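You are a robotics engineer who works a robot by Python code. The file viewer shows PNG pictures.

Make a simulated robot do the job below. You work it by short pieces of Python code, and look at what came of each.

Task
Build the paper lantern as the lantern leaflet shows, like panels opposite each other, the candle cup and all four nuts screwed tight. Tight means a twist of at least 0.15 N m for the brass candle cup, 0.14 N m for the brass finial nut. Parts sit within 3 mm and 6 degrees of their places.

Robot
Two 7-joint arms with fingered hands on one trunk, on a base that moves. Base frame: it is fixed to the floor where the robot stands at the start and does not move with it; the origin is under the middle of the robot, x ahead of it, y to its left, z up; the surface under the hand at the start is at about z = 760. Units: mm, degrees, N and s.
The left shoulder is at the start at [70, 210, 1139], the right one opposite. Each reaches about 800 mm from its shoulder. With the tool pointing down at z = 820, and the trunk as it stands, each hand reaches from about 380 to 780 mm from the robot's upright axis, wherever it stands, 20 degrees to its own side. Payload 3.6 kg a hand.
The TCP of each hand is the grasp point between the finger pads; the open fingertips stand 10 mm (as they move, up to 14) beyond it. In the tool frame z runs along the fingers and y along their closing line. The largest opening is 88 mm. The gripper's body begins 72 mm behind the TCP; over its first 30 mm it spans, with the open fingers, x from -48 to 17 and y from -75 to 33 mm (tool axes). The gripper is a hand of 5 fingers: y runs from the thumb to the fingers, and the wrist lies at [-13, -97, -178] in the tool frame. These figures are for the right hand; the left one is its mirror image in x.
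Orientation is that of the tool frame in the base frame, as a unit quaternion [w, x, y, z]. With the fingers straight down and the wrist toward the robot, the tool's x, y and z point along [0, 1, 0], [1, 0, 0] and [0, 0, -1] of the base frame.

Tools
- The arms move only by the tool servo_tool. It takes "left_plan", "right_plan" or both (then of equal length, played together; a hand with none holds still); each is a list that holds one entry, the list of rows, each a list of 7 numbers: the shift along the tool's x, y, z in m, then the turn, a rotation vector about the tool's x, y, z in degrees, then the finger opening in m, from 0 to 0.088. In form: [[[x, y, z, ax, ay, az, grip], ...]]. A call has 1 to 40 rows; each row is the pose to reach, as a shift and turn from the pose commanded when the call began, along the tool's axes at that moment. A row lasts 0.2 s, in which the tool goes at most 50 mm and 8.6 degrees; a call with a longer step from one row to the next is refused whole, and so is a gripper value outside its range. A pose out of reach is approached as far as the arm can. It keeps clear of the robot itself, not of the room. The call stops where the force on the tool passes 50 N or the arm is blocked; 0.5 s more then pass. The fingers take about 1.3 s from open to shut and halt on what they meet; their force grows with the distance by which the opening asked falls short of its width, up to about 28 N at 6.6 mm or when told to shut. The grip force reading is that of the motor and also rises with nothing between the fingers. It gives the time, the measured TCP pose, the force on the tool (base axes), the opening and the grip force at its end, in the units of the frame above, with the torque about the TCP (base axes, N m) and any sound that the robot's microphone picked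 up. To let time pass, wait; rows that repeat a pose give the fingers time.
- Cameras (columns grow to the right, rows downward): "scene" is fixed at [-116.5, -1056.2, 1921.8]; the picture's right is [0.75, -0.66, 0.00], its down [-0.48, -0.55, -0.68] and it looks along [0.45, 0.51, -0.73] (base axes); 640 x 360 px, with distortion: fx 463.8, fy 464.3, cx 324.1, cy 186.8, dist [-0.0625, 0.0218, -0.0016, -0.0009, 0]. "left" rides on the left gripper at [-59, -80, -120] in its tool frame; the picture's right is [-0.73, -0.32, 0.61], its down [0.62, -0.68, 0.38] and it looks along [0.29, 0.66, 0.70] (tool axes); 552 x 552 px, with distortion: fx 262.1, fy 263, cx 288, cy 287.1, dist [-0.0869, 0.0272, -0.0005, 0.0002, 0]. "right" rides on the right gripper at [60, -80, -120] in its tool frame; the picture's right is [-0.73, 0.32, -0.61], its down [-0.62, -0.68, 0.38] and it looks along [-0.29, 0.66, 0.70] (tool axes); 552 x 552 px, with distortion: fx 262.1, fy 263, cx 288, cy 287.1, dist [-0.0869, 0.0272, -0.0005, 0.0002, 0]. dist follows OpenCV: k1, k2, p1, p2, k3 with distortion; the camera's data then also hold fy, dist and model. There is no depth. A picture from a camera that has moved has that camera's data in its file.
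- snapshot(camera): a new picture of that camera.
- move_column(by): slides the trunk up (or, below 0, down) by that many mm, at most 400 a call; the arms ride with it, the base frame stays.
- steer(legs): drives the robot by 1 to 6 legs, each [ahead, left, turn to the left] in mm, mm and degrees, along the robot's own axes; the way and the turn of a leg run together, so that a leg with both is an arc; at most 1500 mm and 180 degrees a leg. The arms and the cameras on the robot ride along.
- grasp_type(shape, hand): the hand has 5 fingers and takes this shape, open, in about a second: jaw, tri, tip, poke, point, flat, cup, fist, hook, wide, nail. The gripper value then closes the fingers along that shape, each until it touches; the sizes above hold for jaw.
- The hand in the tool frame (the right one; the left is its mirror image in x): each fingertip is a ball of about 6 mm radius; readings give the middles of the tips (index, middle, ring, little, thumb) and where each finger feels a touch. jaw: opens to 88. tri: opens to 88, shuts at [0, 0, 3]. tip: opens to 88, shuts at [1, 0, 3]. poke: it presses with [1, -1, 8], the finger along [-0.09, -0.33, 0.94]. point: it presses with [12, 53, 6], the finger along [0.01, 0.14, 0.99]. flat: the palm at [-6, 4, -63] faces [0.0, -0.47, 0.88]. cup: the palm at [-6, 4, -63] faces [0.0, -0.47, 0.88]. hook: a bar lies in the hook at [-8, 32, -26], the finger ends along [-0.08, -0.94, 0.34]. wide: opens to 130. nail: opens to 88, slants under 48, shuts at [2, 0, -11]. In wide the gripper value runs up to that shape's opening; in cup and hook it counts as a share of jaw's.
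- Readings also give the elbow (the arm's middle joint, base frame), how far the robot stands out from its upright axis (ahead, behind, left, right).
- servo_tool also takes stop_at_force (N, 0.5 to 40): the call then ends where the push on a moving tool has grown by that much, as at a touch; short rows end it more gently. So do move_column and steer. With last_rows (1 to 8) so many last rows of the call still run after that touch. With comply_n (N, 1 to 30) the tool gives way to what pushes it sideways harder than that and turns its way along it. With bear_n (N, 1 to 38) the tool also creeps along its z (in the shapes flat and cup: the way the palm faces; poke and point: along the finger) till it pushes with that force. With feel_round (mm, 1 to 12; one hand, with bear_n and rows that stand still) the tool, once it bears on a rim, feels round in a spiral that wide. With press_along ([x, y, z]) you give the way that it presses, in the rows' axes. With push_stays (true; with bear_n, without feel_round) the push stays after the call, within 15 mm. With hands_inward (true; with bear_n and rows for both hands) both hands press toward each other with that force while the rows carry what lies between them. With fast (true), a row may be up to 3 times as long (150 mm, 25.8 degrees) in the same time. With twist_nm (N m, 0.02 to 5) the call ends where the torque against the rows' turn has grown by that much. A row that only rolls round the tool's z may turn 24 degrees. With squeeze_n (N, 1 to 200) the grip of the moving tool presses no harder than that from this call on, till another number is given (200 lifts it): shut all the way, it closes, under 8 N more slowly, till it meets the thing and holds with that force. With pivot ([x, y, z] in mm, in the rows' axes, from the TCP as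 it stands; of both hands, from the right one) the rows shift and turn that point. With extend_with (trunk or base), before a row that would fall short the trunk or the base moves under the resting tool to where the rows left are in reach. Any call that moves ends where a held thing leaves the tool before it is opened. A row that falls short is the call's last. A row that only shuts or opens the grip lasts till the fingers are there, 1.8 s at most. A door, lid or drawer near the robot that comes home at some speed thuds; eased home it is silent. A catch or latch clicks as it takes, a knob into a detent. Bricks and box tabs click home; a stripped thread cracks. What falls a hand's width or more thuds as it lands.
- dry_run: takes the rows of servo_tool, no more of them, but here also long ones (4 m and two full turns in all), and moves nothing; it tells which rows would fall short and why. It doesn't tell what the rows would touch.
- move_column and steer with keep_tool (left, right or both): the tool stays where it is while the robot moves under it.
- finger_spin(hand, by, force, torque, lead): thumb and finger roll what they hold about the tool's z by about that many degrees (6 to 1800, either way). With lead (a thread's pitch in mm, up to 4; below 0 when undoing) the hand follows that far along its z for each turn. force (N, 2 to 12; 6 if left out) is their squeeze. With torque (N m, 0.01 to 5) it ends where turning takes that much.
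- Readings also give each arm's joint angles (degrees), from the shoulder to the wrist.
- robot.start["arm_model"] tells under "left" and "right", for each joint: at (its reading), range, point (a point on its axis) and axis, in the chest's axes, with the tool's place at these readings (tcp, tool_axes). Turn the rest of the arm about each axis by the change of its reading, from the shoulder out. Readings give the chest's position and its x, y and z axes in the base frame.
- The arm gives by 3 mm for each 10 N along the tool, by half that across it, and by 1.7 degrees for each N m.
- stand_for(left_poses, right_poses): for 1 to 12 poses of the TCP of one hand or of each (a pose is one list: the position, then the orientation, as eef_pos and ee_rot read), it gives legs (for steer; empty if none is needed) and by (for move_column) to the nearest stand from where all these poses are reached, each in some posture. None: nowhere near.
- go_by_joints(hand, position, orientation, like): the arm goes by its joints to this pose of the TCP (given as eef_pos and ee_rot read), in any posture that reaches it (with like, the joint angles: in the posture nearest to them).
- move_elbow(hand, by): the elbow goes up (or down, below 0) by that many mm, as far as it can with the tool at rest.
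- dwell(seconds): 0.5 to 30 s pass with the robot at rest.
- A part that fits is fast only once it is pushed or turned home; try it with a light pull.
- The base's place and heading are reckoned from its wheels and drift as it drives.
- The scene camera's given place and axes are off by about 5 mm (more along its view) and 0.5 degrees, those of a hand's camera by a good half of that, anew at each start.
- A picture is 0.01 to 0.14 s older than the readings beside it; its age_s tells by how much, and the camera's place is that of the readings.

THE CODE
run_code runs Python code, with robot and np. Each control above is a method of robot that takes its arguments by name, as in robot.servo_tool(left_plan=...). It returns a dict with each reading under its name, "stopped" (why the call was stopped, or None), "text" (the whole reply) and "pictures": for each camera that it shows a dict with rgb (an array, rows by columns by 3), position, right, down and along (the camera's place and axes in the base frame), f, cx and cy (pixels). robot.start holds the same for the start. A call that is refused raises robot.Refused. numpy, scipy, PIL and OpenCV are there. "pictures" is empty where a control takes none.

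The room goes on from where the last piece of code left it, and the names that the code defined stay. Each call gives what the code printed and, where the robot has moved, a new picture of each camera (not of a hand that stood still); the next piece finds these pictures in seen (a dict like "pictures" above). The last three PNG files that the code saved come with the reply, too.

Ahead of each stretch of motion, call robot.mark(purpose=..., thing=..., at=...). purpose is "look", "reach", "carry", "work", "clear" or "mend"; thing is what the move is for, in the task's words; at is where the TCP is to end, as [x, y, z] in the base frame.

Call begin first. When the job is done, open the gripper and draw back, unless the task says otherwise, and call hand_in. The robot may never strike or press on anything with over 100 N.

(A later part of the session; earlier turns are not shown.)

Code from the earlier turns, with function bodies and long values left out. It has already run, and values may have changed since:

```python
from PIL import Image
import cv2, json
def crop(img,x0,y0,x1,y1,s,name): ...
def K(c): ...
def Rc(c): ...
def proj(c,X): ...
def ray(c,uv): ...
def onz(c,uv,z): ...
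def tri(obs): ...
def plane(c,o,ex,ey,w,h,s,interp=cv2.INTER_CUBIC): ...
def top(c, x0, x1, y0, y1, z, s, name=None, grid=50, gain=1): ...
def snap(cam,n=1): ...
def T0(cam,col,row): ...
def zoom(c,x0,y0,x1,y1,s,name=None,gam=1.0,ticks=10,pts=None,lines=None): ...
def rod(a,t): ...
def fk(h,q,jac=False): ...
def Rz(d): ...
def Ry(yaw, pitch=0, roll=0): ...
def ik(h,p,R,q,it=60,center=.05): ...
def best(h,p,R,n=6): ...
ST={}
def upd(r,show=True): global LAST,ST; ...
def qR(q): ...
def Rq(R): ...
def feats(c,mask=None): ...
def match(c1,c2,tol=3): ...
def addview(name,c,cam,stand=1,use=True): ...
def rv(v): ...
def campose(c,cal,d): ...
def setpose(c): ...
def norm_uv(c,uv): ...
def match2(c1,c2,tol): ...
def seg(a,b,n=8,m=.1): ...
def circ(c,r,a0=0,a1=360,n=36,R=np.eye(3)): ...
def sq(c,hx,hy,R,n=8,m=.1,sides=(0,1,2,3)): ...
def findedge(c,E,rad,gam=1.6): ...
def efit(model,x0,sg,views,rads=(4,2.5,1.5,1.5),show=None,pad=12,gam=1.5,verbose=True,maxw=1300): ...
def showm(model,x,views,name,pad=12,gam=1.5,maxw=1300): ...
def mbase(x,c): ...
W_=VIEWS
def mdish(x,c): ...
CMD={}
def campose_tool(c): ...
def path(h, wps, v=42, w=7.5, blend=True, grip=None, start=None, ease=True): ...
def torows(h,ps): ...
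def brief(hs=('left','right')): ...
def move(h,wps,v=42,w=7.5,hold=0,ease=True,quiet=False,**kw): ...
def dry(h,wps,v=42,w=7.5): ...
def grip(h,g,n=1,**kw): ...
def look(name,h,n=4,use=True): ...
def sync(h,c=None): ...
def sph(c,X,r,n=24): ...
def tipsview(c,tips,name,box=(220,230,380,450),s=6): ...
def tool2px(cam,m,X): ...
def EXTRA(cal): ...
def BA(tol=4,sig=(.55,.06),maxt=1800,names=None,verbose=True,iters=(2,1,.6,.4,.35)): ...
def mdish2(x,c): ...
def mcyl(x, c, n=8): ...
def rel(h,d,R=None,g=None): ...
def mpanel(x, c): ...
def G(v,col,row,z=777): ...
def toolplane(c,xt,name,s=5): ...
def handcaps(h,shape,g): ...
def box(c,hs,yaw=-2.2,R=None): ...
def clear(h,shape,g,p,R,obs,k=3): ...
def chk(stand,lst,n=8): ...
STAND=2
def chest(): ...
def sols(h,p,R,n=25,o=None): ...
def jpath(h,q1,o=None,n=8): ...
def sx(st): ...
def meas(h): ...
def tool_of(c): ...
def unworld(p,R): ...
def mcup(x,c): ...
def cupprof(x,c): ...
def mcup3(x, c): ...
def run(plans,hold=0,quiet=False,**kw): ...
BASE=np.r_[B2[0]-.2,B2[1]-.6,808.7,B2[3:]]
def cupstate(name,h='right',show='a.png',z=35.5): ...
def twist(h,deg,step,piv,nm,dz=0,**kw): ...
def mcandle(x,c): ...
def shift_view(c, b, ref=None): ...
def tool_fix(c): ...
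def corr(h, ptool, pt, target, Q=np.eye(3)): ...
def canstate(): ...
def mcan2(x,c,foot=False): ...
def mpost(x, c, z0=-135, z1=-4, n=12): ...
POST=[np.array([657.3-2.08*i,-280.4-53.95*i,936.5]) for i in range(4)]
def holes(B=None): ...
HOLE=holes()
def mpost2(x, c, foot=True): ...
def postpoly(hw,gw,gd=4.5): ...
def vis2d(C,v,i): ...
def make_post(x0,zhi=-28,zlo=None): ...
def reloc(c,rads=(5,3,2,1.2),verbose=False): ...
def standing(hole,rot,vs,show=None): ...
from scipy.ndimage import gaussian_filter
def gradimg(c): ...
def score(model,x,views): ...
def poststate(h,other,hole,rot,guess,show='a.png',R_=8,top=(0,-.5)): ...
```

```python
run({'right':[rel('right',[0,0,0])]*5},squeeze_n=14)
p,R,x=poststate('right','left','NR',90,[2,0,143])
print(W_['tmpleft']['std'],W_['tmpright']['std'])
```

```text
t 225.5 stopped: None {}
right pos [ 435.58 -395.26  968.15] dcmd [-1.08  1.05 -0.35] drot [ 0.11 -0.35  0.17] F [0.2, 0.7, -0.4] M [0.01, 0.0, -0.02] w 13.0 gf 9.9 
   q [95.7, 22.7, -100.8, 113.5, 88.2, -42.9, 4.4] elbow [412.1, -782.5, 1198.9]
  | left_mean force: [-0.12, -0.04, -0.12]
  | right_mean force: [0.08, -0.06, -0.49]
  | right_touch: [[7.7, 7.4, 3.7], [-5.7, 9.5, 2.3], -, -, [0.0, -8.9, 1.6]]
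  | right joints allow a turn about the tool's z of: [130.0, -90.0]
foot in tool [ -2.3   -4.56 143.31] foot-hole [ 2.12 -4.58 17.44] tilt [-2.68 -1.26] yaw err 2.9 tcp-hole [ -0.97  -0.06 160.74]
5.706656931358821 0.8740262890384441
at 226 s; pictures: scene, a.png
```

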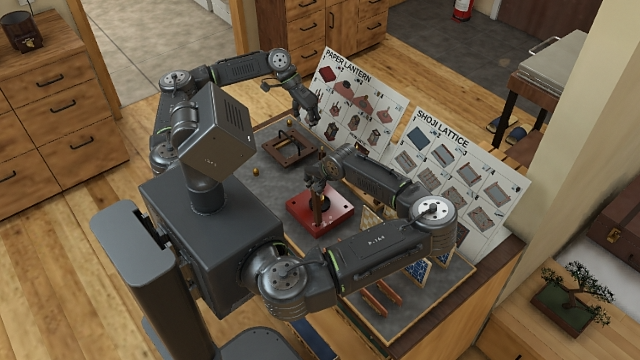

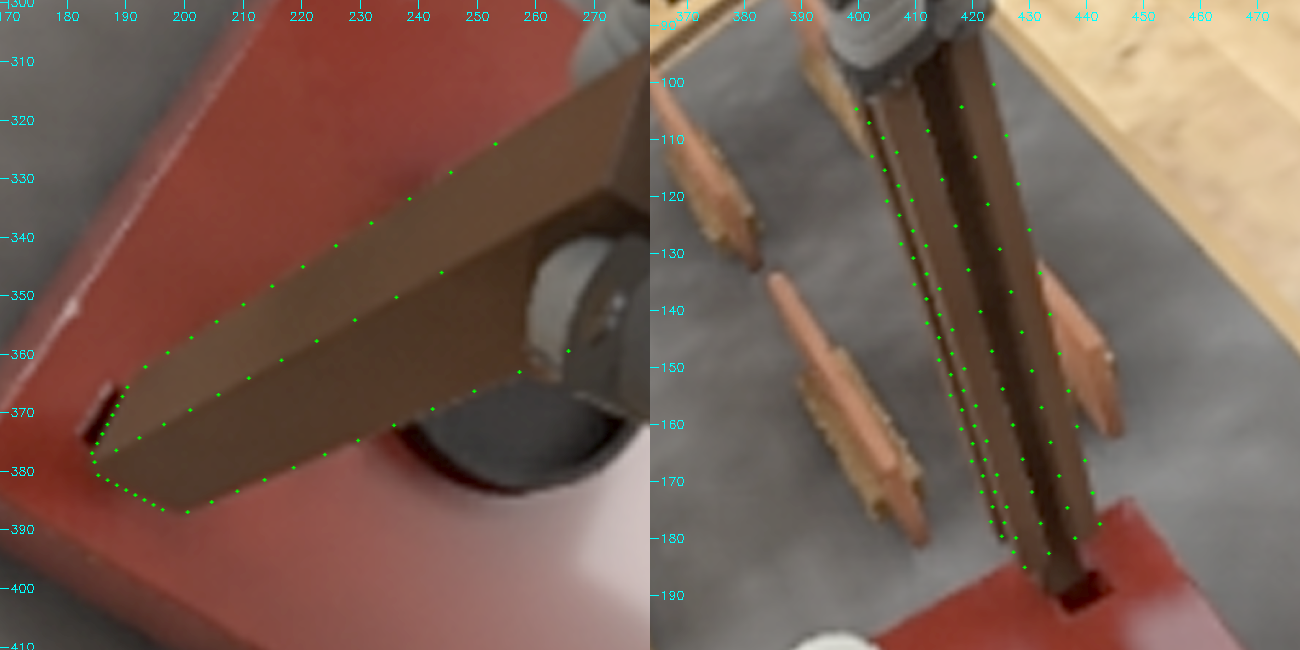

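```python
zoom(W_['tmpleft'],360,20,460,120,10,'a.png',1.8);zoom(W_['tmpright'],240,270,340,380,10,'b.png',2)
out=[]
for i in range(4):
    upd(robot.dwell(seconds=0.5),False)
    c=addview('t',snap('right',1),'right',STAND,False)
    out.append(zoom(c,170,345,220,395,6,None,1.6));print(ST['time_s'],ST['right_gripper_force'],ST['right_width'],ST['right_touch'],ST['right_fingertips'][:2],ST['right_fingertips'][4])
Image.fromarray(np.hstack(out)).save('c.png')
```

```text
226.0 9.9 13.0 [[7.1, 8.1, 3.0], [-6.3, 8.5, 3.6], None, None, [-0.2, -8.7, 2.1]] [[6.8, 12.3, 4.6], [-7.2, 13.7, 3.0]] [0.0, -14.1, 1.9]
226.5 10.3 13.0 [[6.3, 8.0, 3.8], [-6.4, 8.5, 3.5], None, None, [0.2, -8.8, 2.1]] [[6.8, 12.3, 4.6], [-7.2, 13.7, 3.0]] [0.0, -14.1, 1.9]
227.0 9.7 13.0 [[6.3, 8.4, 3.7], [-6.3, 9.7, 3.1], None, None, [-0.3, -8.9, 1.9]] [[6.8, 12.3, 4.6], [-7.2, 13.7, 3.0]] [0.0, -14.1, 1.9]
227.6 9.6 13.0 [[7.1, 8.3, 4.1], [-5.9, 8.6, 2.6], None, None, [-0.2, -8.3, 1.8]] [[6.8, 12.3, 4.6], [-7.2, 13.7, 3.0]] [0.0, -14.1, 1.9]
at 228 s; pictures: scene, a.png, b.png, c.png
```

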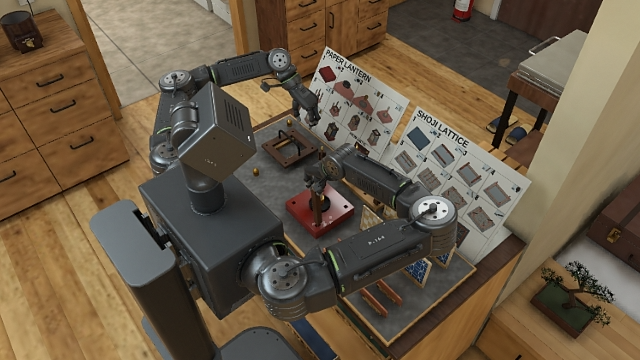

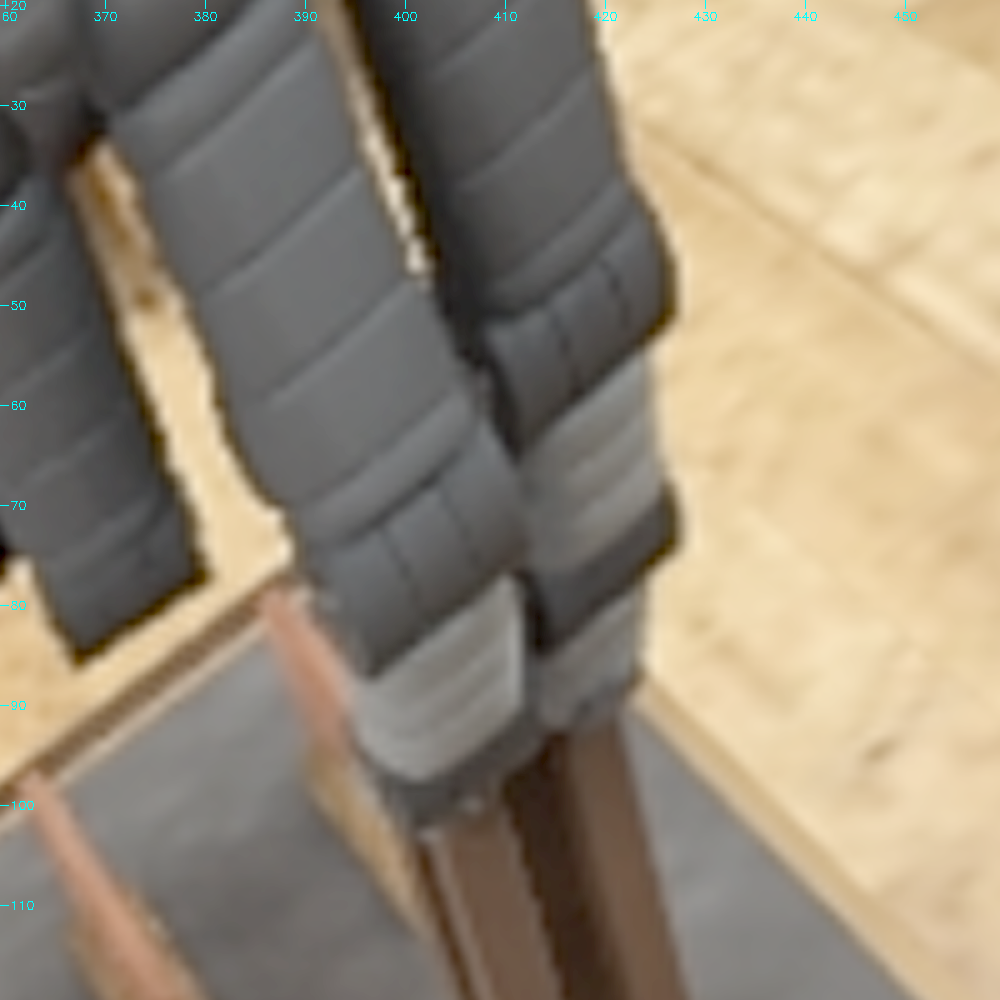

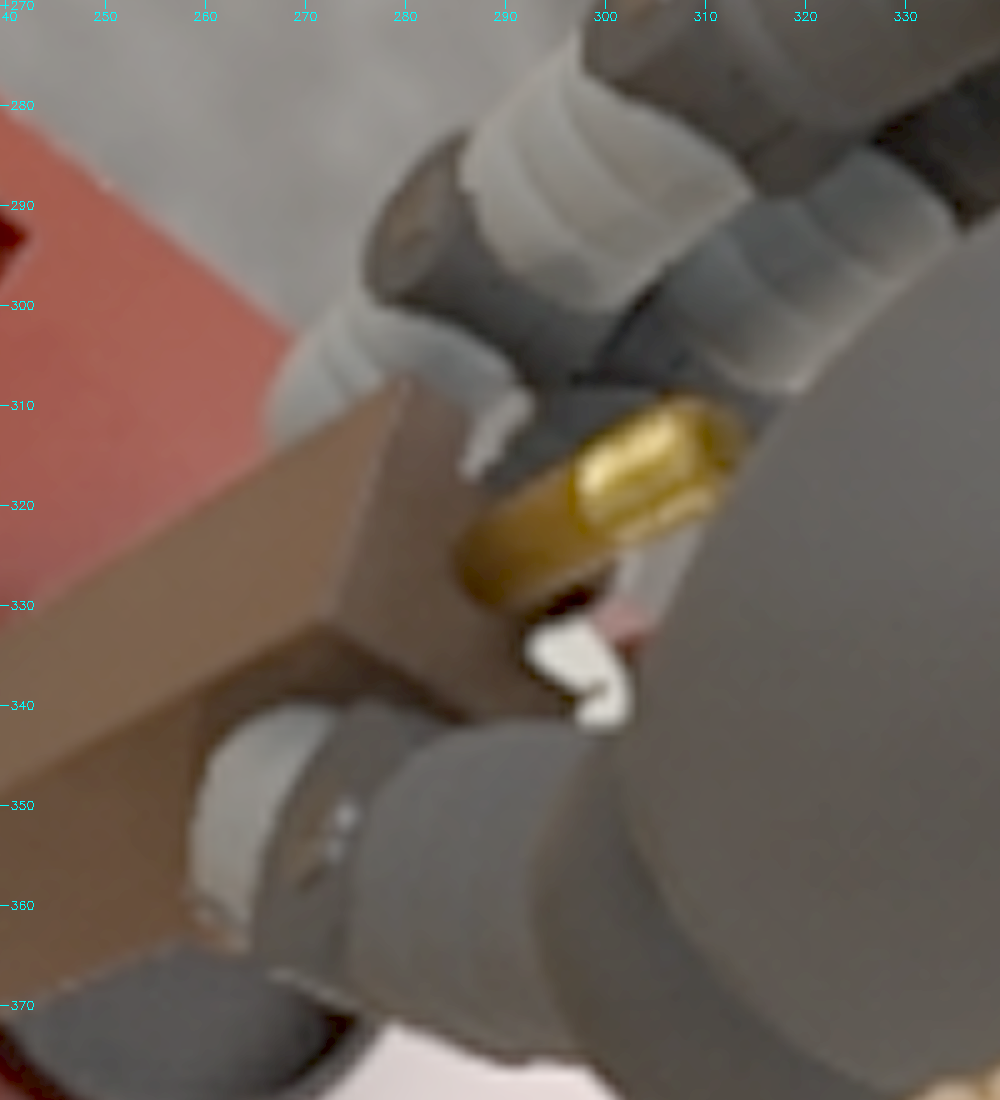

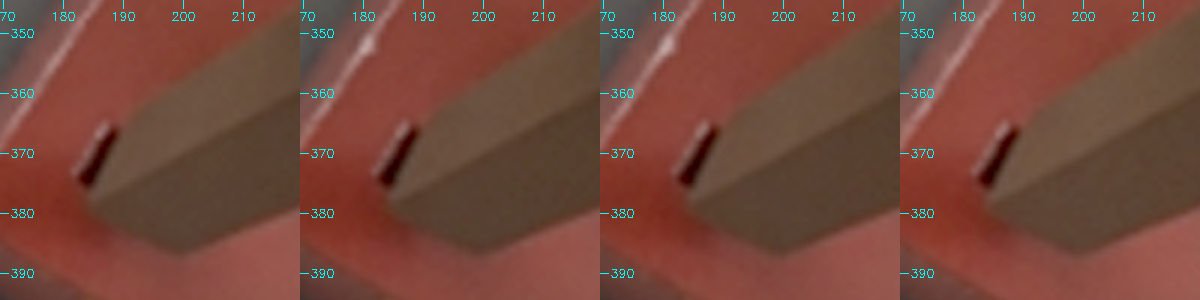

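```python
def postcorr(h,hole,rot,p,x,z,tilt=None,yawk=.75,off=(0,0)):
    t=x[3:5] if tilt is None else tilt
    Q=Rz(-yawk*(x[5]-BASE[3]-rot))@rv([-t[0],-t[1],0])
    return corr(h,p,x[:3],HOLE[hole]+[off[0],off[1],z],Q)
pn,Rn=postcorr('right','NR',90,p,x,18,tilt=(-2.1,-1.25))
move('right',[(pn,Rn)],v=1.5,w=.8,ease=False,hold=2)
p,R,x=poststate('right','left','NR',90,[-2.3,-4.5,143.2],R_=4)
```

```text
t 229.2 stopped: None {}
right pos [ 435.08 -395.66  969.35] dcmd [-2.56  1.32  0.18] drot [ 0.19 -0.35 -0.3 ] F [-0.1, 0.1, -0.6] M [-0.02, 0.02, -0.02] w 13.0 gf 9.7 
   q [94.7, 24.4, -100.6, 114.4, 87.0, -41.1, 6.8] elbow [409.4, -793.2, 1193.5]
  | left_mean force: [-0.06, 0.3, 0.21]
  | right_mean force: [0.07, 0.03, -0.36]
  | right_touch: [[6.5, 8.0, 4.1], [-6.1, 9.1, 2.7], -, -, [0.6, -9.0, 2.1]]
  | right joints allow a turn about the tool's z of: [140.0, -90.0]
foot in tool [ -0.47  -1.95 144.74] foot-hole [-3.14  1.5  17.  ] tilt [0.28 0.93] yaw err -0.6 tcp-hole [ -1.13  -2.41 161.69]
at 229 s; pictures: scene, a.png
```

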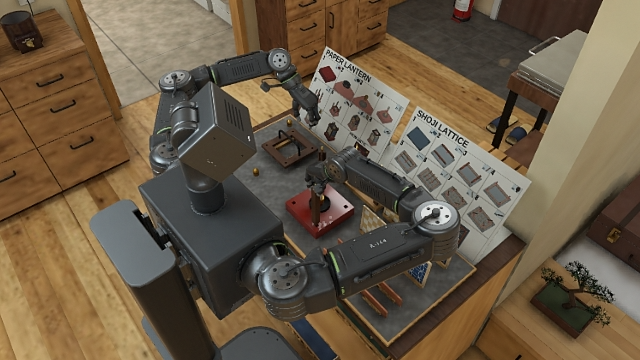

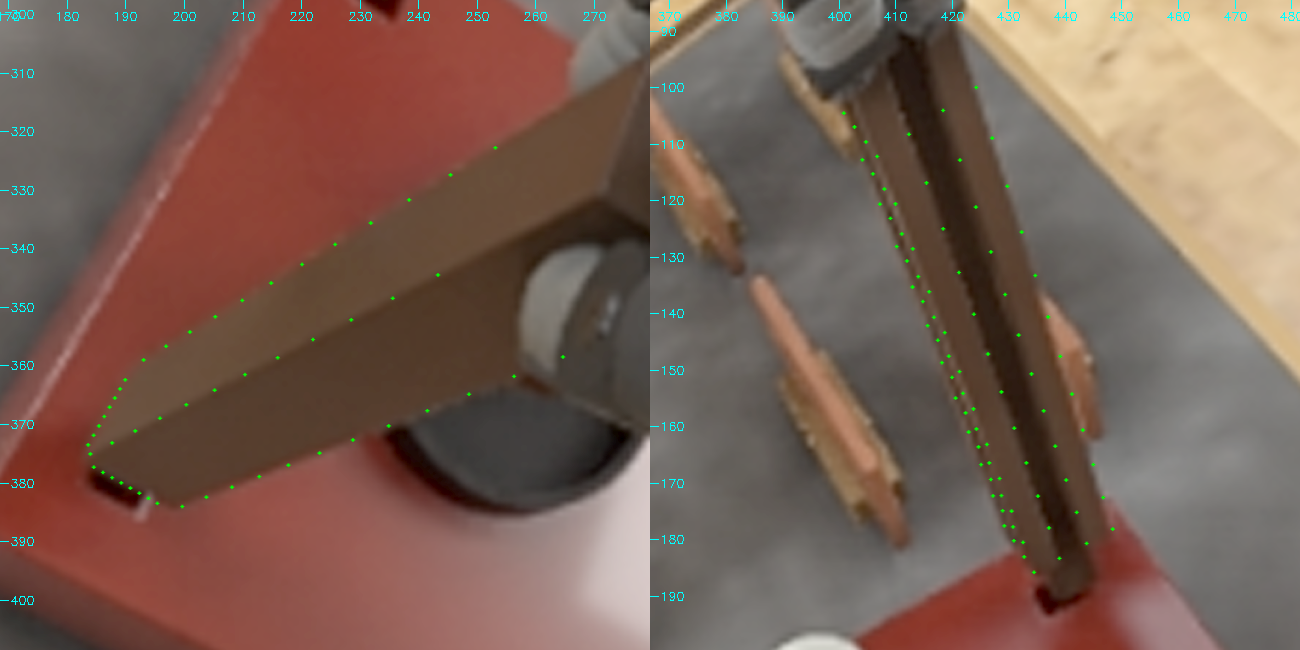

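```python
move('right',[rel('right',[2.6,-1.4,-1.5])],v=1.5,ease=False,hold=2)
p,R,x=poststate('right','left','NR',90,[-.5,-2,144],R_=4)
```

```text
t 230.5 stopped: None {}
right pos [ 439.98 -396.77  965.95] dcmd [-0.27  1.62 -1.72] drot [ 0.19 -0.35 -0.3 ] F [0.4, -0.6, -0.6] M [0.0, 0.01, -0.02] w 13.6 gf 9.5 
   q [94.3, 24.5, -100.7, 113.9, 87.2, -41.0, 5.9] elbow [411.6, -791.6, 1192.5]
  | left_mean force: [-0.16, -0.03, -0.07]
  | right_mean force: [-0.09, -0.11, -0.33]
  | right_touch: [[6.8, 8.0, 3.5], [-6.0, 8.6, 3.2], -, -, [1.3, -9.4, 1.9]]
  | right joints allow a turn about the tool's z of: [140.0, -90.0]
foot in tool [ -0.43  -3.27 143.9 ] foot-hole [ 0.35 -0.88 14.45] tilt [0.71 0.54] yaw err 0.6 tcp-hole [  2.86  -3.39 158.35]
at 231 s; pictures: scene, right, a.png
```

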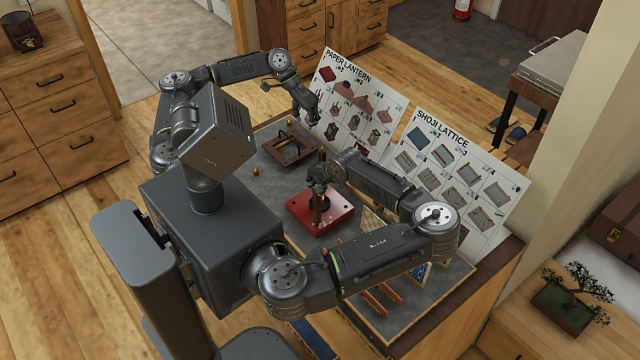

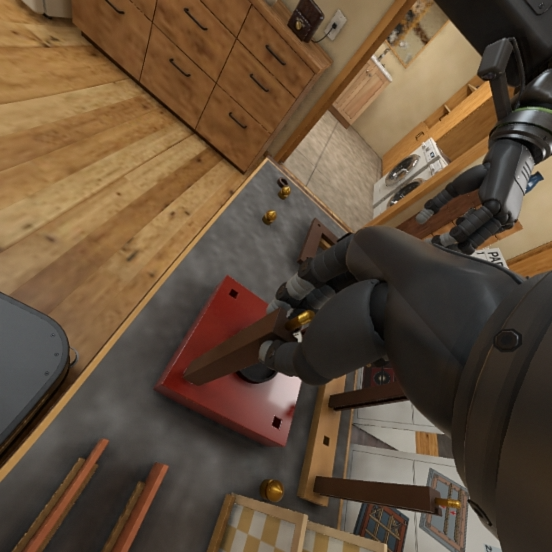

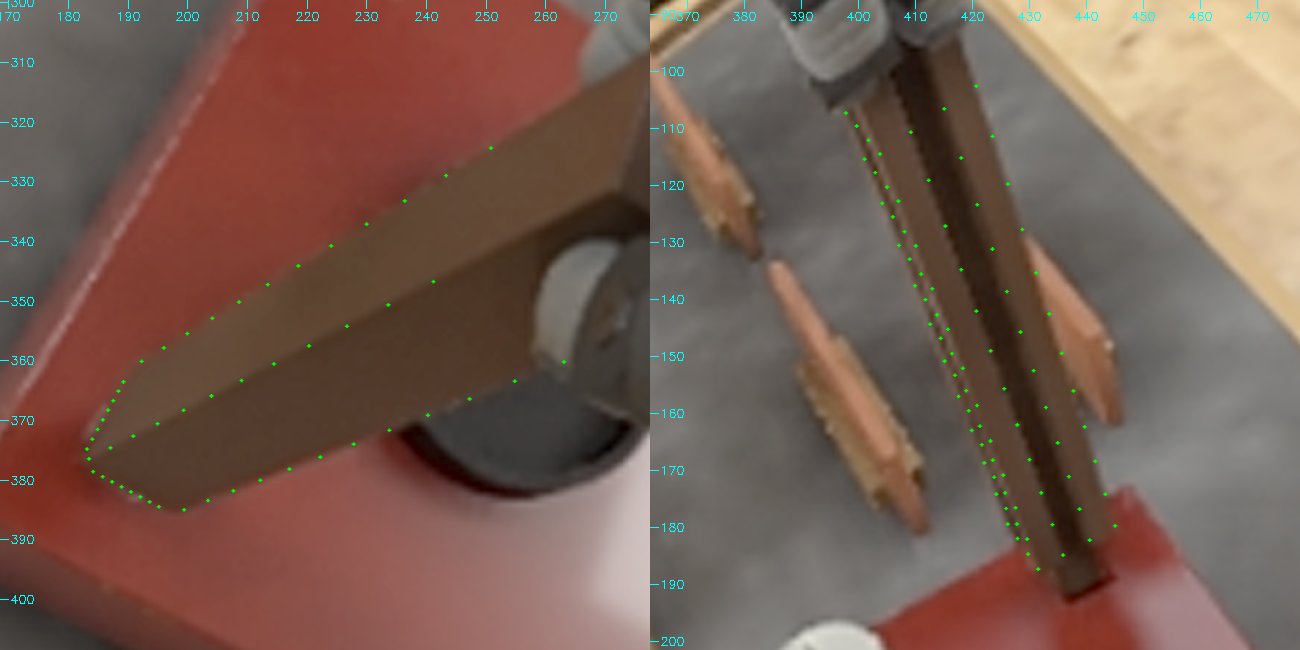

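```python
run({'right':[rel('right',[-.3,.6,-1.5])]+[rel('right',[-.3-.15*i,.6+.15*i,-1.5-2*i]) for i in range(1,10)]},stop_at_force=3)
p,R,x=poststate('right','left','NR',90,[-.5,-3,144],R_=3)
```

```text
t 233.3 stopped: stopped in row 10 (right hand): the force on the tool changed by as much as was asked; the commanded pose now lies on the row's line, as far along as the tool got {}
right pos [ 437.78 -395.26  950.25] dcmd [-0.95  1.31  0.17] drot [ 0.19 -0.35 -0.3 ] F [-0.3, -0.6, -0.1] M [-0.01, -0.03, -0.05] w 13.2 gf 12.1 
   q [92.6, 24.0, -101.8, 113.6, 84.4, -40.1, 6.8] elbow [412.0, -790.1, 1181.0]
  | right_touch: [[7.3, 7.9, 4.1], [-6.1, 8.4, 3.0], -, -, [0.9, -9.5, 2.5]]
  | right joints allow a turn about the tool's z of: [140.0, -100.0]
  | stopped in row 10 (right hand): the force on the tool changed by as much as was asked; the commanded pose now lies on the row's line, as far along as the tool got
foot in tool [ -2.22  -2.95 144.59] foot-hole [-0.46  0.75 -1.28] tilt [-0.22  0.2 ] yaw err 0.9 tcp-hole [  0.12  -1.68 143.34]
at 233 s; pictures: scene, right, a.png
```

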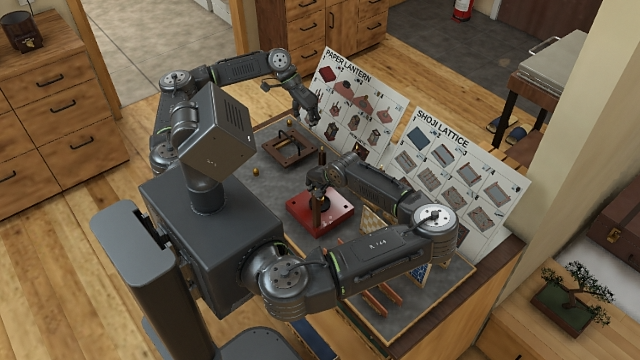

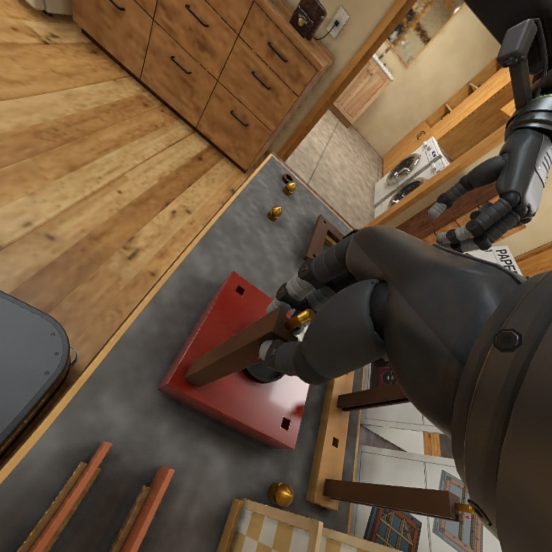

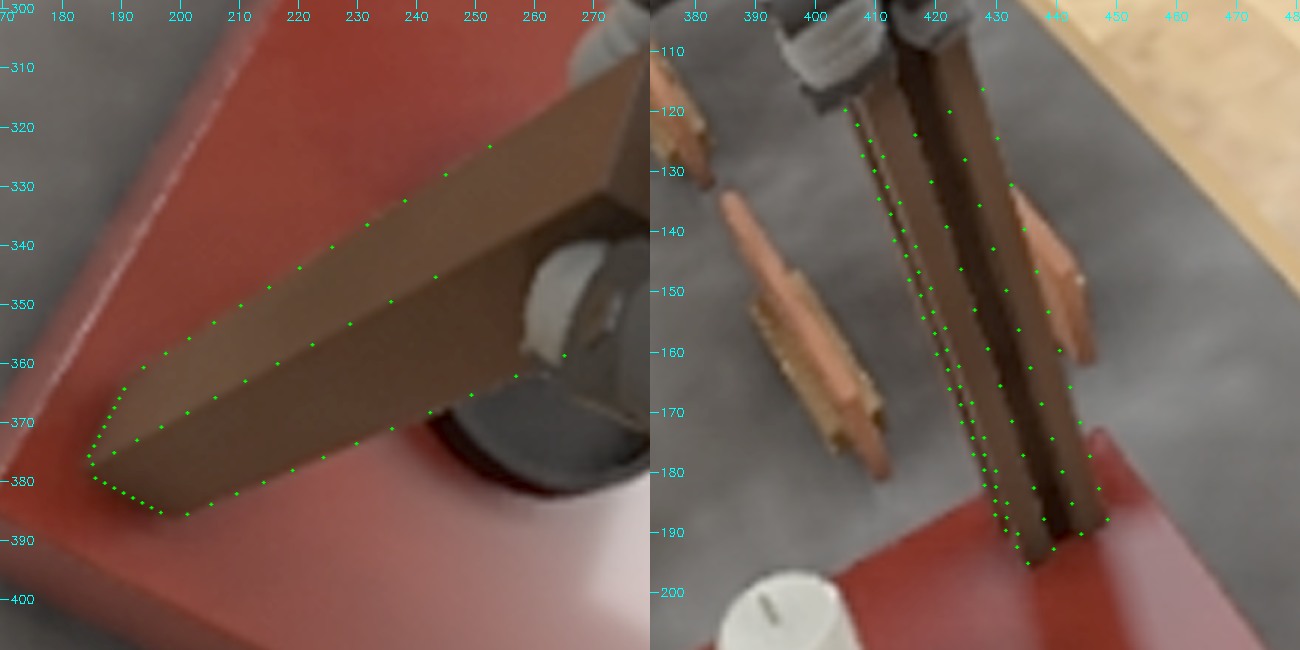

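```python
robot.mark(purpose='work',thing='post',at=[438,-395,949])
run({'right':[rel('right',[0,0,0])]*5},bear_n=6)
robot.mark(purpose='clear',thing='post',at=[560,-490,1030])
CMD['right']=(CMD['right'][0]+[0,0,-2],CMD['right'][1])
run({'right':[rel('right',[0,0,2],g=34)]},quiet=True,squeeze_n=200)
move('right',[rel('right',[0,0,48]),([560,-495,1030],Ry(78),34)],v=28,quiet=True)
robot.mark(purpose='reach',thing='post',at=[655,-334,929])
CMD['left']=((CMD['left'][0]+meas('left')[0])/2,CMD['left'][1])
move('left',[([645,-290,1003],Ry(-90),34),([655.2,-333.6,990],Ry(-92.2),33),([655.2,-333.6,960],Ry(-92.2),32)],v=25,hold=2)
c=look('L18','left');p,R=tool_of(c)
x0=np.r_[POST[1]-[0,0,148],0,0,-2.2,8.6,3.05]
x=efit(make_post(x0,zhi=-3),x0,[3,3,.3,.2,.2,.5,0,0],[c],rads=(4,2.5,1.2,1.2),show='a.png',pad=30);print(p,R.T@(x[:3]+[0,0,148]-p))
vs=[reloc(c),reloc(look('R20','right',use=False))];standing('NR',90,vs,'b.png')
```

```text
t 234.5 stopped: None {}
right pos [ 436.68 -395.86  949.15] dcmd [-2.03  0.68  0.07] drot [ 0.19 -0.35 -0.3 ] F [0.6, 0.3, 5.5] M [0.03, -0.01, -0.06] w 13.4 gf 13.5 
   q [92.3, 24.1, -101.8, 113.5, 84.2, -39.9, 6.8] elbow [410.9, -791.1, 1181.4]
  | left_mean force: [-0.15, -0.27, -0.22]
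  | right_mean force: [0.04, -0.06, 3.74]
  | right_touch: [[8.0, 9.0, 2.7], [-5.2, 9.4, 3.0], -, -, [0.3, -8.9, 2.1]]
  | right joints allow a turn about the tool's z of: [140.0, -100.0]
t 241.0 stopped: None {}
left pos [ 653.46 -334.64  958.78] dcmd [-1.74 -1.04 -1.22] drot [ 0.23 -0.24  0.18] F [0.3, 0.2, -0.3] M [-0.01, 0.01, -0.02] w 31.8 gf 0.1 
   q [87.1, 31.6, -92.1, 58.9, 124.5, -71.3, -72.1] elbow [394.7, -133.5, 1161.8]
  | left_mean force: [-0.02, -0.09, -0.17]
  | right_mean force: [0.18, 0.17, -0.07]
  | left joints allow a turn about the tool's z of: [10.0, -170.0]
fit [ 653.62 -335.22  788.48    0.      0.09   -2.46    8.6     3.05] sd [0.12 0.13 0.3  0.16 0.12 0.45 0.   0.  ] med res 0.10 n 48 / 52
[ 652.39 -335.58  959.43] [ 1.07 -0.34 22.96]
NR foot-hole [-0.26 -0.39 -0.01] top [ -0.41  -0.99 147.99] yaw err 5.3
at 241 s; pictures: scene, right, left, a.png, b.png
```

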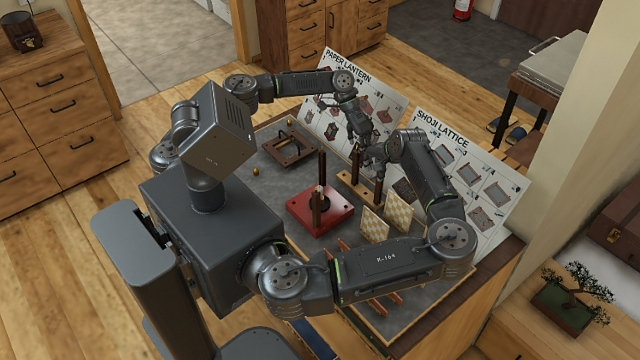

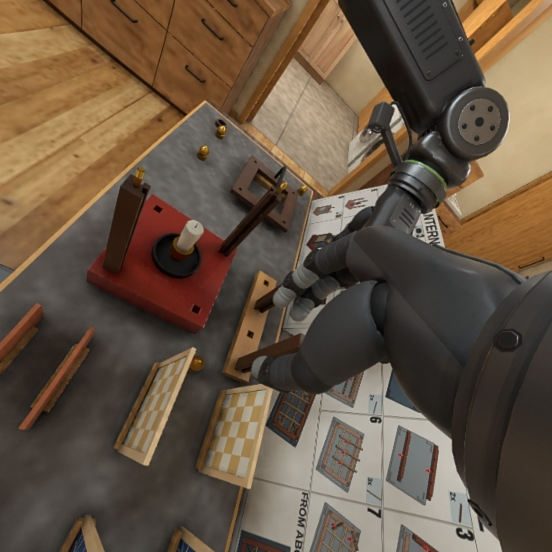

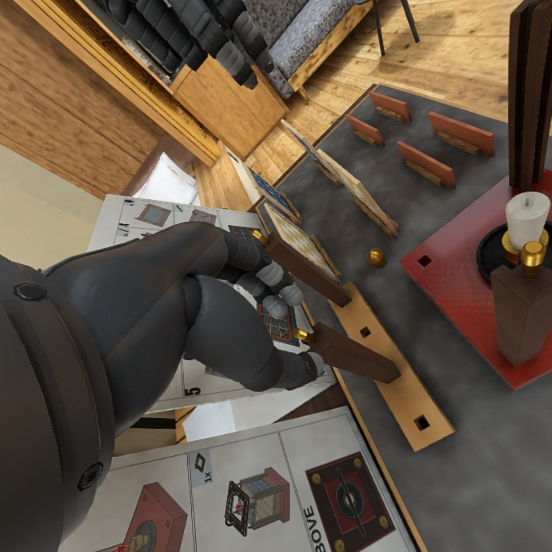

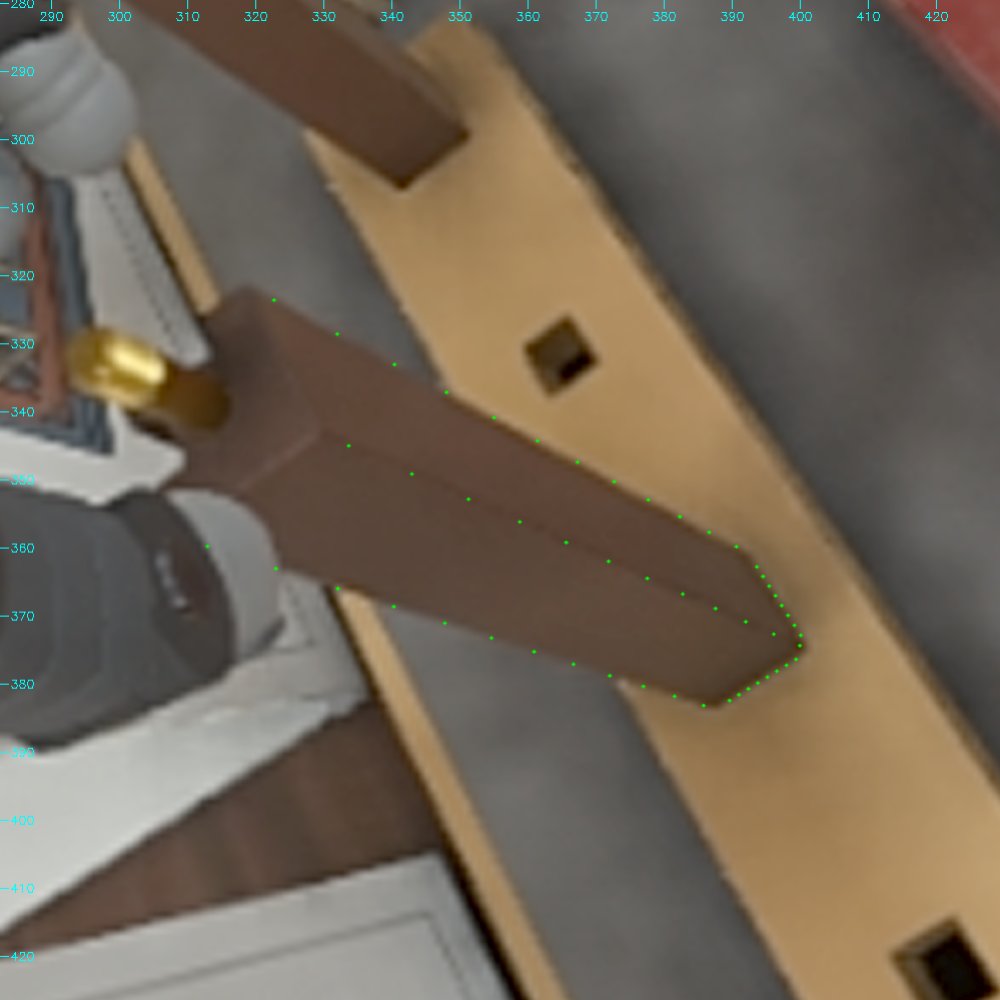

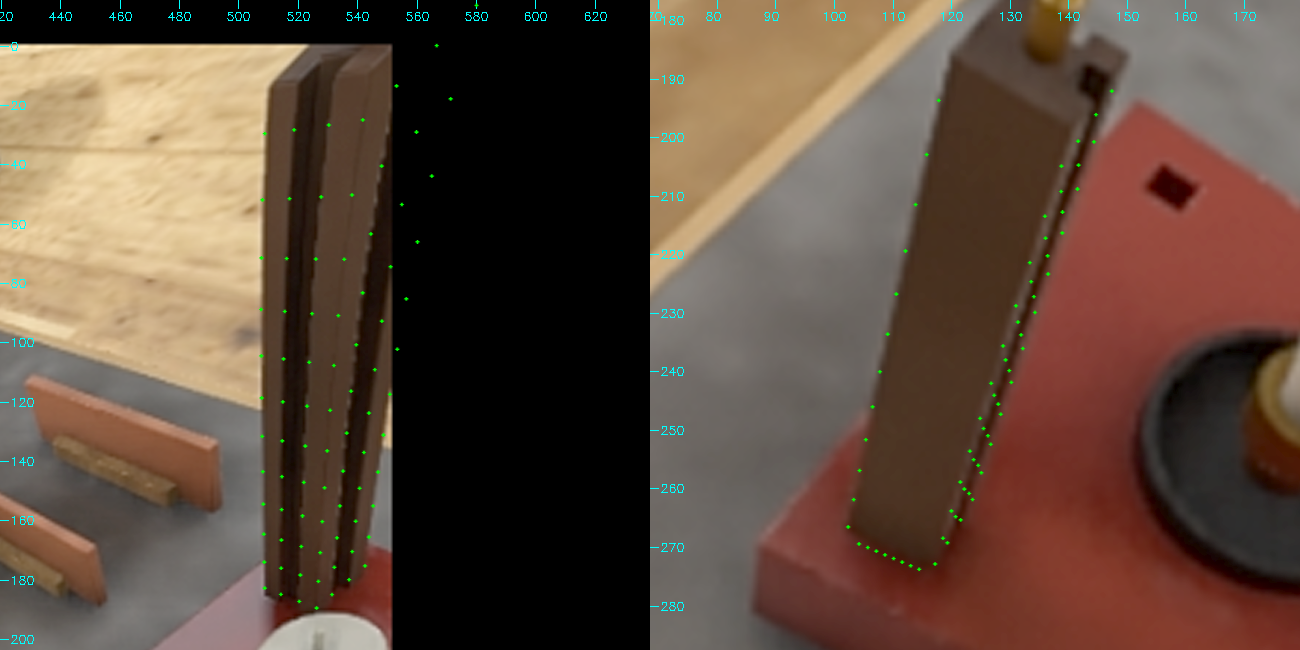

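```python
move('left',[rel('left',[.7,-.5,-30.5],g=27)],v=11,hold=1,quiet=True)
grip('left',4,squeeze_n=10)
robot.mark(purpose='carry',thing='post',at=[441,-278,951])
if 9<ST['left_width']<18:
    move('left',[rel('left',[0,0,22])],v=7,ease=False,stop_at_force=6)
    if not LAST['stopped']:
        H=HOLE['NL'];Rt=Ry(BASE[3]-90)
        wp=[rel('left',[-3,8,28]),([630,-245,984],Rt),([575,-222,984],Rt),([490,-228,982],Rt),(np.r_[H[:2],0]+[0,0,974],Rt)]
        r=dry('left',wp,v=28)
        if 'every row' in r['text']:
            move('left',wp,v=26,w=7,hold=3)
            p,R,x=poststate('left','right','NL',0,[0,-1,142],R_=6)
```

```text
t 243.7 stopped: None {}
left pos [ 653.66 -333.84  930.58] dcmd [-2.24  0.26  1.08] drot [ 0.12 -0.24  0.18] F [0.3, 0.3, -0.1] M [0.0, 0.0, -0.01] w 14.1 gf 9.7 
   q [83.9, 30.8, -91.6, 57.2, 123.5, -69.7, -74.2] elbow [393.1, -141.6, 1146.7]
  | left_mean force: [-0.07, 0.09, -0.15]
  | left_touch: [[-6.4, 8.6, 3.1], [8.0, 9.4, 2.9], -, -, [0.4, -8.7, 1.4]]
  | right_mean force: [0.09, -0.24, 0.0]
  | left joints allow a turn about the tool's z of: [10.0, -50.0]
t 245.1 stopped: None {}
left pos [ 654.56 -334.54  949.98] dcmd [-1.34 -0.44 -1.52] drot [ 0.23 -0.24  0.18] F [0.1, -0.4, -0.5] M [-0.01, 0.02, 0.03] w 13.1 gf 10.5 
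   q [85.6, 31.4, -90.8, 58.3, 123.3, -71.3, -72.6] elbow [395.4, -134.5, 1154.6]
  | left_touch: [[-6.7, 9.6, 3.4], [8.7, 9.4, 2.8], -, -, [-0.5, -9.2, 3.5]]
  | left joints allow a turn about the tool's z of: [10.0, -170.0]
14 every row is in reach
left fingertips at the last pose, as now bent (base frame): [[433.0, -293.0, 971.0], [448.0, -293.0, 971.0], [462.0, -277.0, 1029.0], [472.0, -277.0, 1033.0], [441.0, -267.0, 971.0]]
t 248.5 stopped: None {}
left pos [ 440.23 -277.47  974.06] dcmd [-0.99  0.63  0.06] drot [ 0.   -0.24 -0.11] F [-0.3, -0.7, 0.0] M [-0.02, -0.02, 0.02] w 13.6 gf 9.5 
   q [81.1, 72.3, -84.5, 120.4, 114.1, -63.3, -51.7] elbow [234.5, 11.5, 1164.5]
  | left_mean force: [-0.39, -0.26, -0.68]
  | left_touch: [[-7.3, 9.4, 3.0], [7.9, 8.5, 3.1], -, -, [0.5, -8.6, 2.4]]
  | right_mean force: [-0.01, -0.04, -0.03]
  | left joints allow a turn about the tool's z of: [90.0, -70.0]
foot in tool [  2.85   1.65 142.01] foot-hole [ 1.73  3.24 26.48] tilt [-0.38 -0.39] yaw err 1.7 tcp-hole [ -1.69   5.05 168.48]
at 249 s; pictures: scene, left, a.png
```

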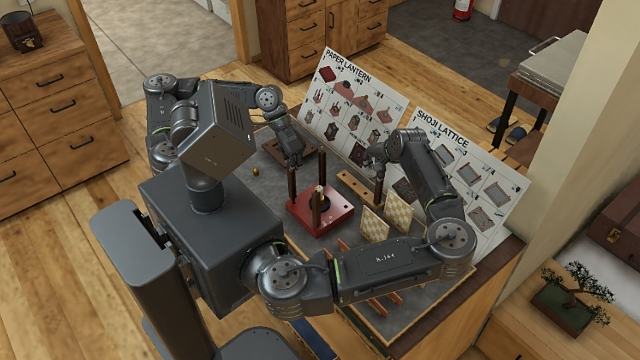

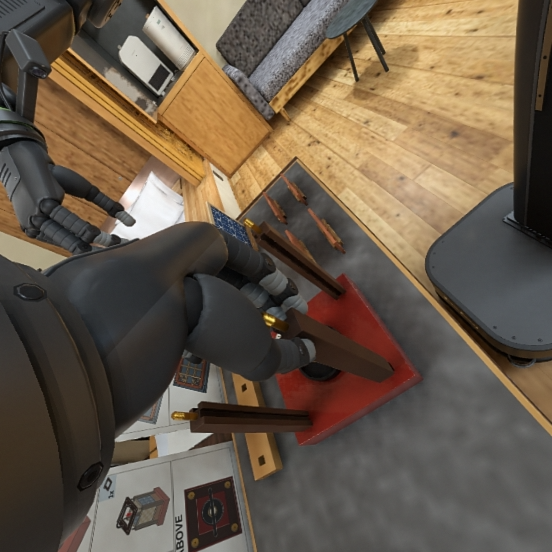

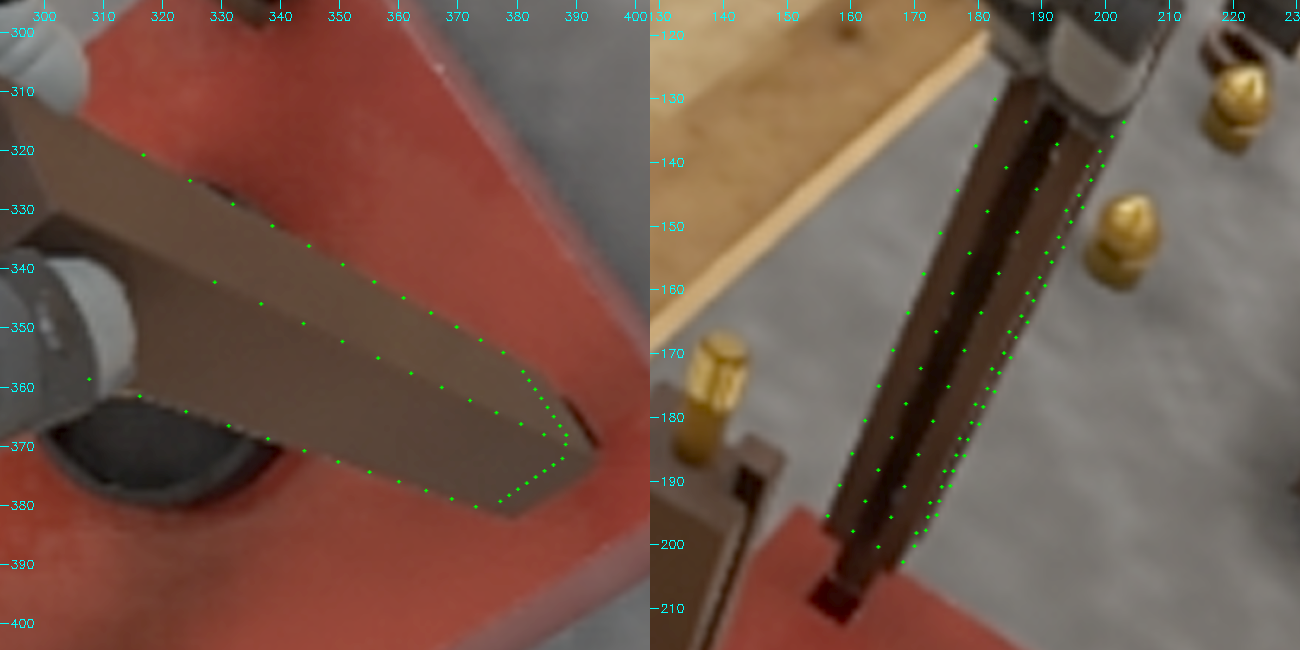

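```python
PLACED={'FL':-90,'NR':90}
OCC={}   # extra occluder boxes in the world
def boxhit(o,X,b,shrink=0):
    c,hs,Rb=b;a=(o-c)@Rb;d=(X-o)@Rb;d[np.abs(d)<1e-9]=1e-9
    t1=(-hs-a)/d;t2=(hs-a)/d;tn=np.minimum(t1,t2).max(1);tf=np.maximum(t1,t2).min(1)
    L=np.linalg.norm(d,axis=1);return (tn<tf)&(tn>0)&((1-tn)*L>4)
def handhit(c,X,margin=2):
    out=np.zeros(len(X),bool);o=c['position'];d=X-o;L=np.linalg.norm(d,axis=1);d=d/L[:,None]
    for h in('left','right'):
        if c['cam']==h: p,R=tool_fix(c) if 'fix' in c else tool_of(c)
        else: p,R=meas(h)
        S,nm=handcaps(h,ST[h+'_shape'],max(ST[h+'_width'],0))
        for s,n in zip(S,nm):
            if c['cam']==h and n in('cam','wrist'):continue
            v=p+R@s[:3]-o;t=d@v;out|=(t>0)&(t<L-4)&((v@v-t*t)<(s[3]+margin)**2)
    return out
def occluders():
    B={k:box(HOLE[k]+[0,0,74],[9.5,9.5,75],BASE[3]) for k in PLACED}
    B['candle']=box(BASE[:3]+[0,0,42],[13,13,42]);B['dish']=box(BASE[:3]+[0,0,5],[30,30,6]);B['dish2']=box(BASE[:3]+[0,0,5],[30,30,6],45)
    B.update(OCC);return B
def visible(c,X,skip=(),hands=True):
    m=~handhit(c,X) if hands else np.ones(len(X),bool)
    for k,b in occluders().items():
        if k not in skip: m&=~boxhit(c['position'],X,b)
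    return m
def lantern_edges(c):
    # edges in the base's own frame, with visibility decided at the nominal pose
    Rb=Rz(BASE[3]);v=Rb.T@(c['position']-BASE[:3]);I=np.eye(3);parts=[]
    N=[(0,-1),(1,0),(0,1),(-1,0)]
    for i in range(4):
        near=np.dot(N[i],v[:2])-78
        if near<0 or near>25: parts.append((sq([0,0,0],77.88 if near<0 else 77.6,77.88 if near<0 else 77.6,I,20,.05,(i,)),()))
        if near>25: parts.append((sq([0,0,-36.2],77.9,77.9,I,10,.05,(i,)),()))
    for n,(a,b) in dict(NL=(-1,1),NR=(-1,-1),FL=(1,1),FR=(1,-1)).items():
        if n not in PLACED: parts.append((sq([a*58.1,b*58.1,0],5.2,5.2,I,4,.25),()))
    a=np.degrees(np.arctan2(v[1],v[0]))
    parts.append((np.vstack([circ([0,0,9.7],33.85,a+95,a+265,16),circ([0,0,0],33.85,a-80,a+80,16)]),('dish','dish2')))
    for n,rot in PLACED.items():
        o=Rb.T@(HOLE[n]-BASE[:3]);x=np.r_[o,0,0,rot,8.6,3.05];cc=dict(position=v)
        parts.append((make_post(x,zhi=-90)(x,cc)[::2],(n,)))
    out=[]
    for E,skip in parts: out.append(E[visible(c,E[:,:3]@Rb.T+BASE[:3],skip)])
    return np.vstack(out)
def reloc(c,rads=(4,2.5,1.5,1.2),verbose=False,show=None,sz=.15):
    E=lantern_edges(c)
    def m(x,cc):
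        R=Rz(x[3]);return np.c_[E[:,:3]@R.T+x[:3],E[:,3:]@R.T]
    b=efit(m,BASE[:4],[1,1,sz,.3],[c],rads=rads,verbose=verbose,show=show)
    return shift_view(c,b)
OCC['held']=box(meas('left')[0]+[0,0,-75],[11,11,85])
a=reloc(W_['tmpleft'],verbose=True,show='b.png');b=reloc(W_['tmpright'],verbose=True,show='c.png');print(BASE)
def poststate(h,other,hole,rot,guess,show='a.png',R_=8,top=(0,-.5)):
    p,R=meas(h);OCC['held']=box(p+R@(np.array(guess)/2),[11,11,85])
    vs=[reloc(look('tmp'+k,k,use=False)) for k in [h]+([other] if other else [])];OCC.pop('held')
    p,R=tool_fix(vs[0]);x0=np.r_[p+R@np.array(guess),0,0,BASE[3]+rot,8.6,3.05];T=p+R@np.r_[top,3]
    zlo=max(4,HOLE[hole][2]-x0[2]+4);m=make_post(x0,zlo=zlo);C=[]
    for dx in np.arange(-R_,R_+.1,1):
        for dy in np.arange(-R_,R_+.1,1):
            x=x0.copy();x[:2]+=dx,dy;d=T-x[:3];x[3]=np.degrees(-d[1]/d[2]);x[4]=np.degrees(d[0]/d[2]);C.append((score(m,x,vs),x))
    C.sort(key=lambda a:-a[0]);F=[efit(m,x,[3,3,.7,1,1,3,.1,.05],vs,rads=(2,1.2,1.2),verbose=False) for s,x in C[:3]]
    x=max(F,key=lambda x:score(m,x,vs))
    if show: showm(m,x,vs,show,15)
    print('foot in tool',R.T@(x[:3]-p),'foot-hole',x[:3]-HOLE[hole],'tilt',x[3:5],'yaw err %.1f'%(x[5]-BASE[3]-rot),'tcp-hole',p-HOLE[hole])
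    return p,R,x
p,R,x=poststate('left','right','NL',0,[0,0,142],R_=6)
```

```text
fit [ 495.1  -339.26  808.71   -2.44] sd [0.12 0.08 0.14 0.1 ] med res 0.32 n 130 / 136
fit [ 496.8  -338.    808.69   -2.  ] sd [0.06 0.11 0.14 0.07] med res 0.20 n 167 / 185
[ 496.94 -338.39  808.7    -2.25   77.88   58.11    5.2 ]
foot in tool [  0.42  -2.12 143.45] foot-hole [ 0.62  5.01 21.98] tilt [1.67 0.6 ] yaw err 1.3 tcp-hole [ -0.54   2.94 165.43]
at 249 s; pictures: b.png, c.png, a.png
```

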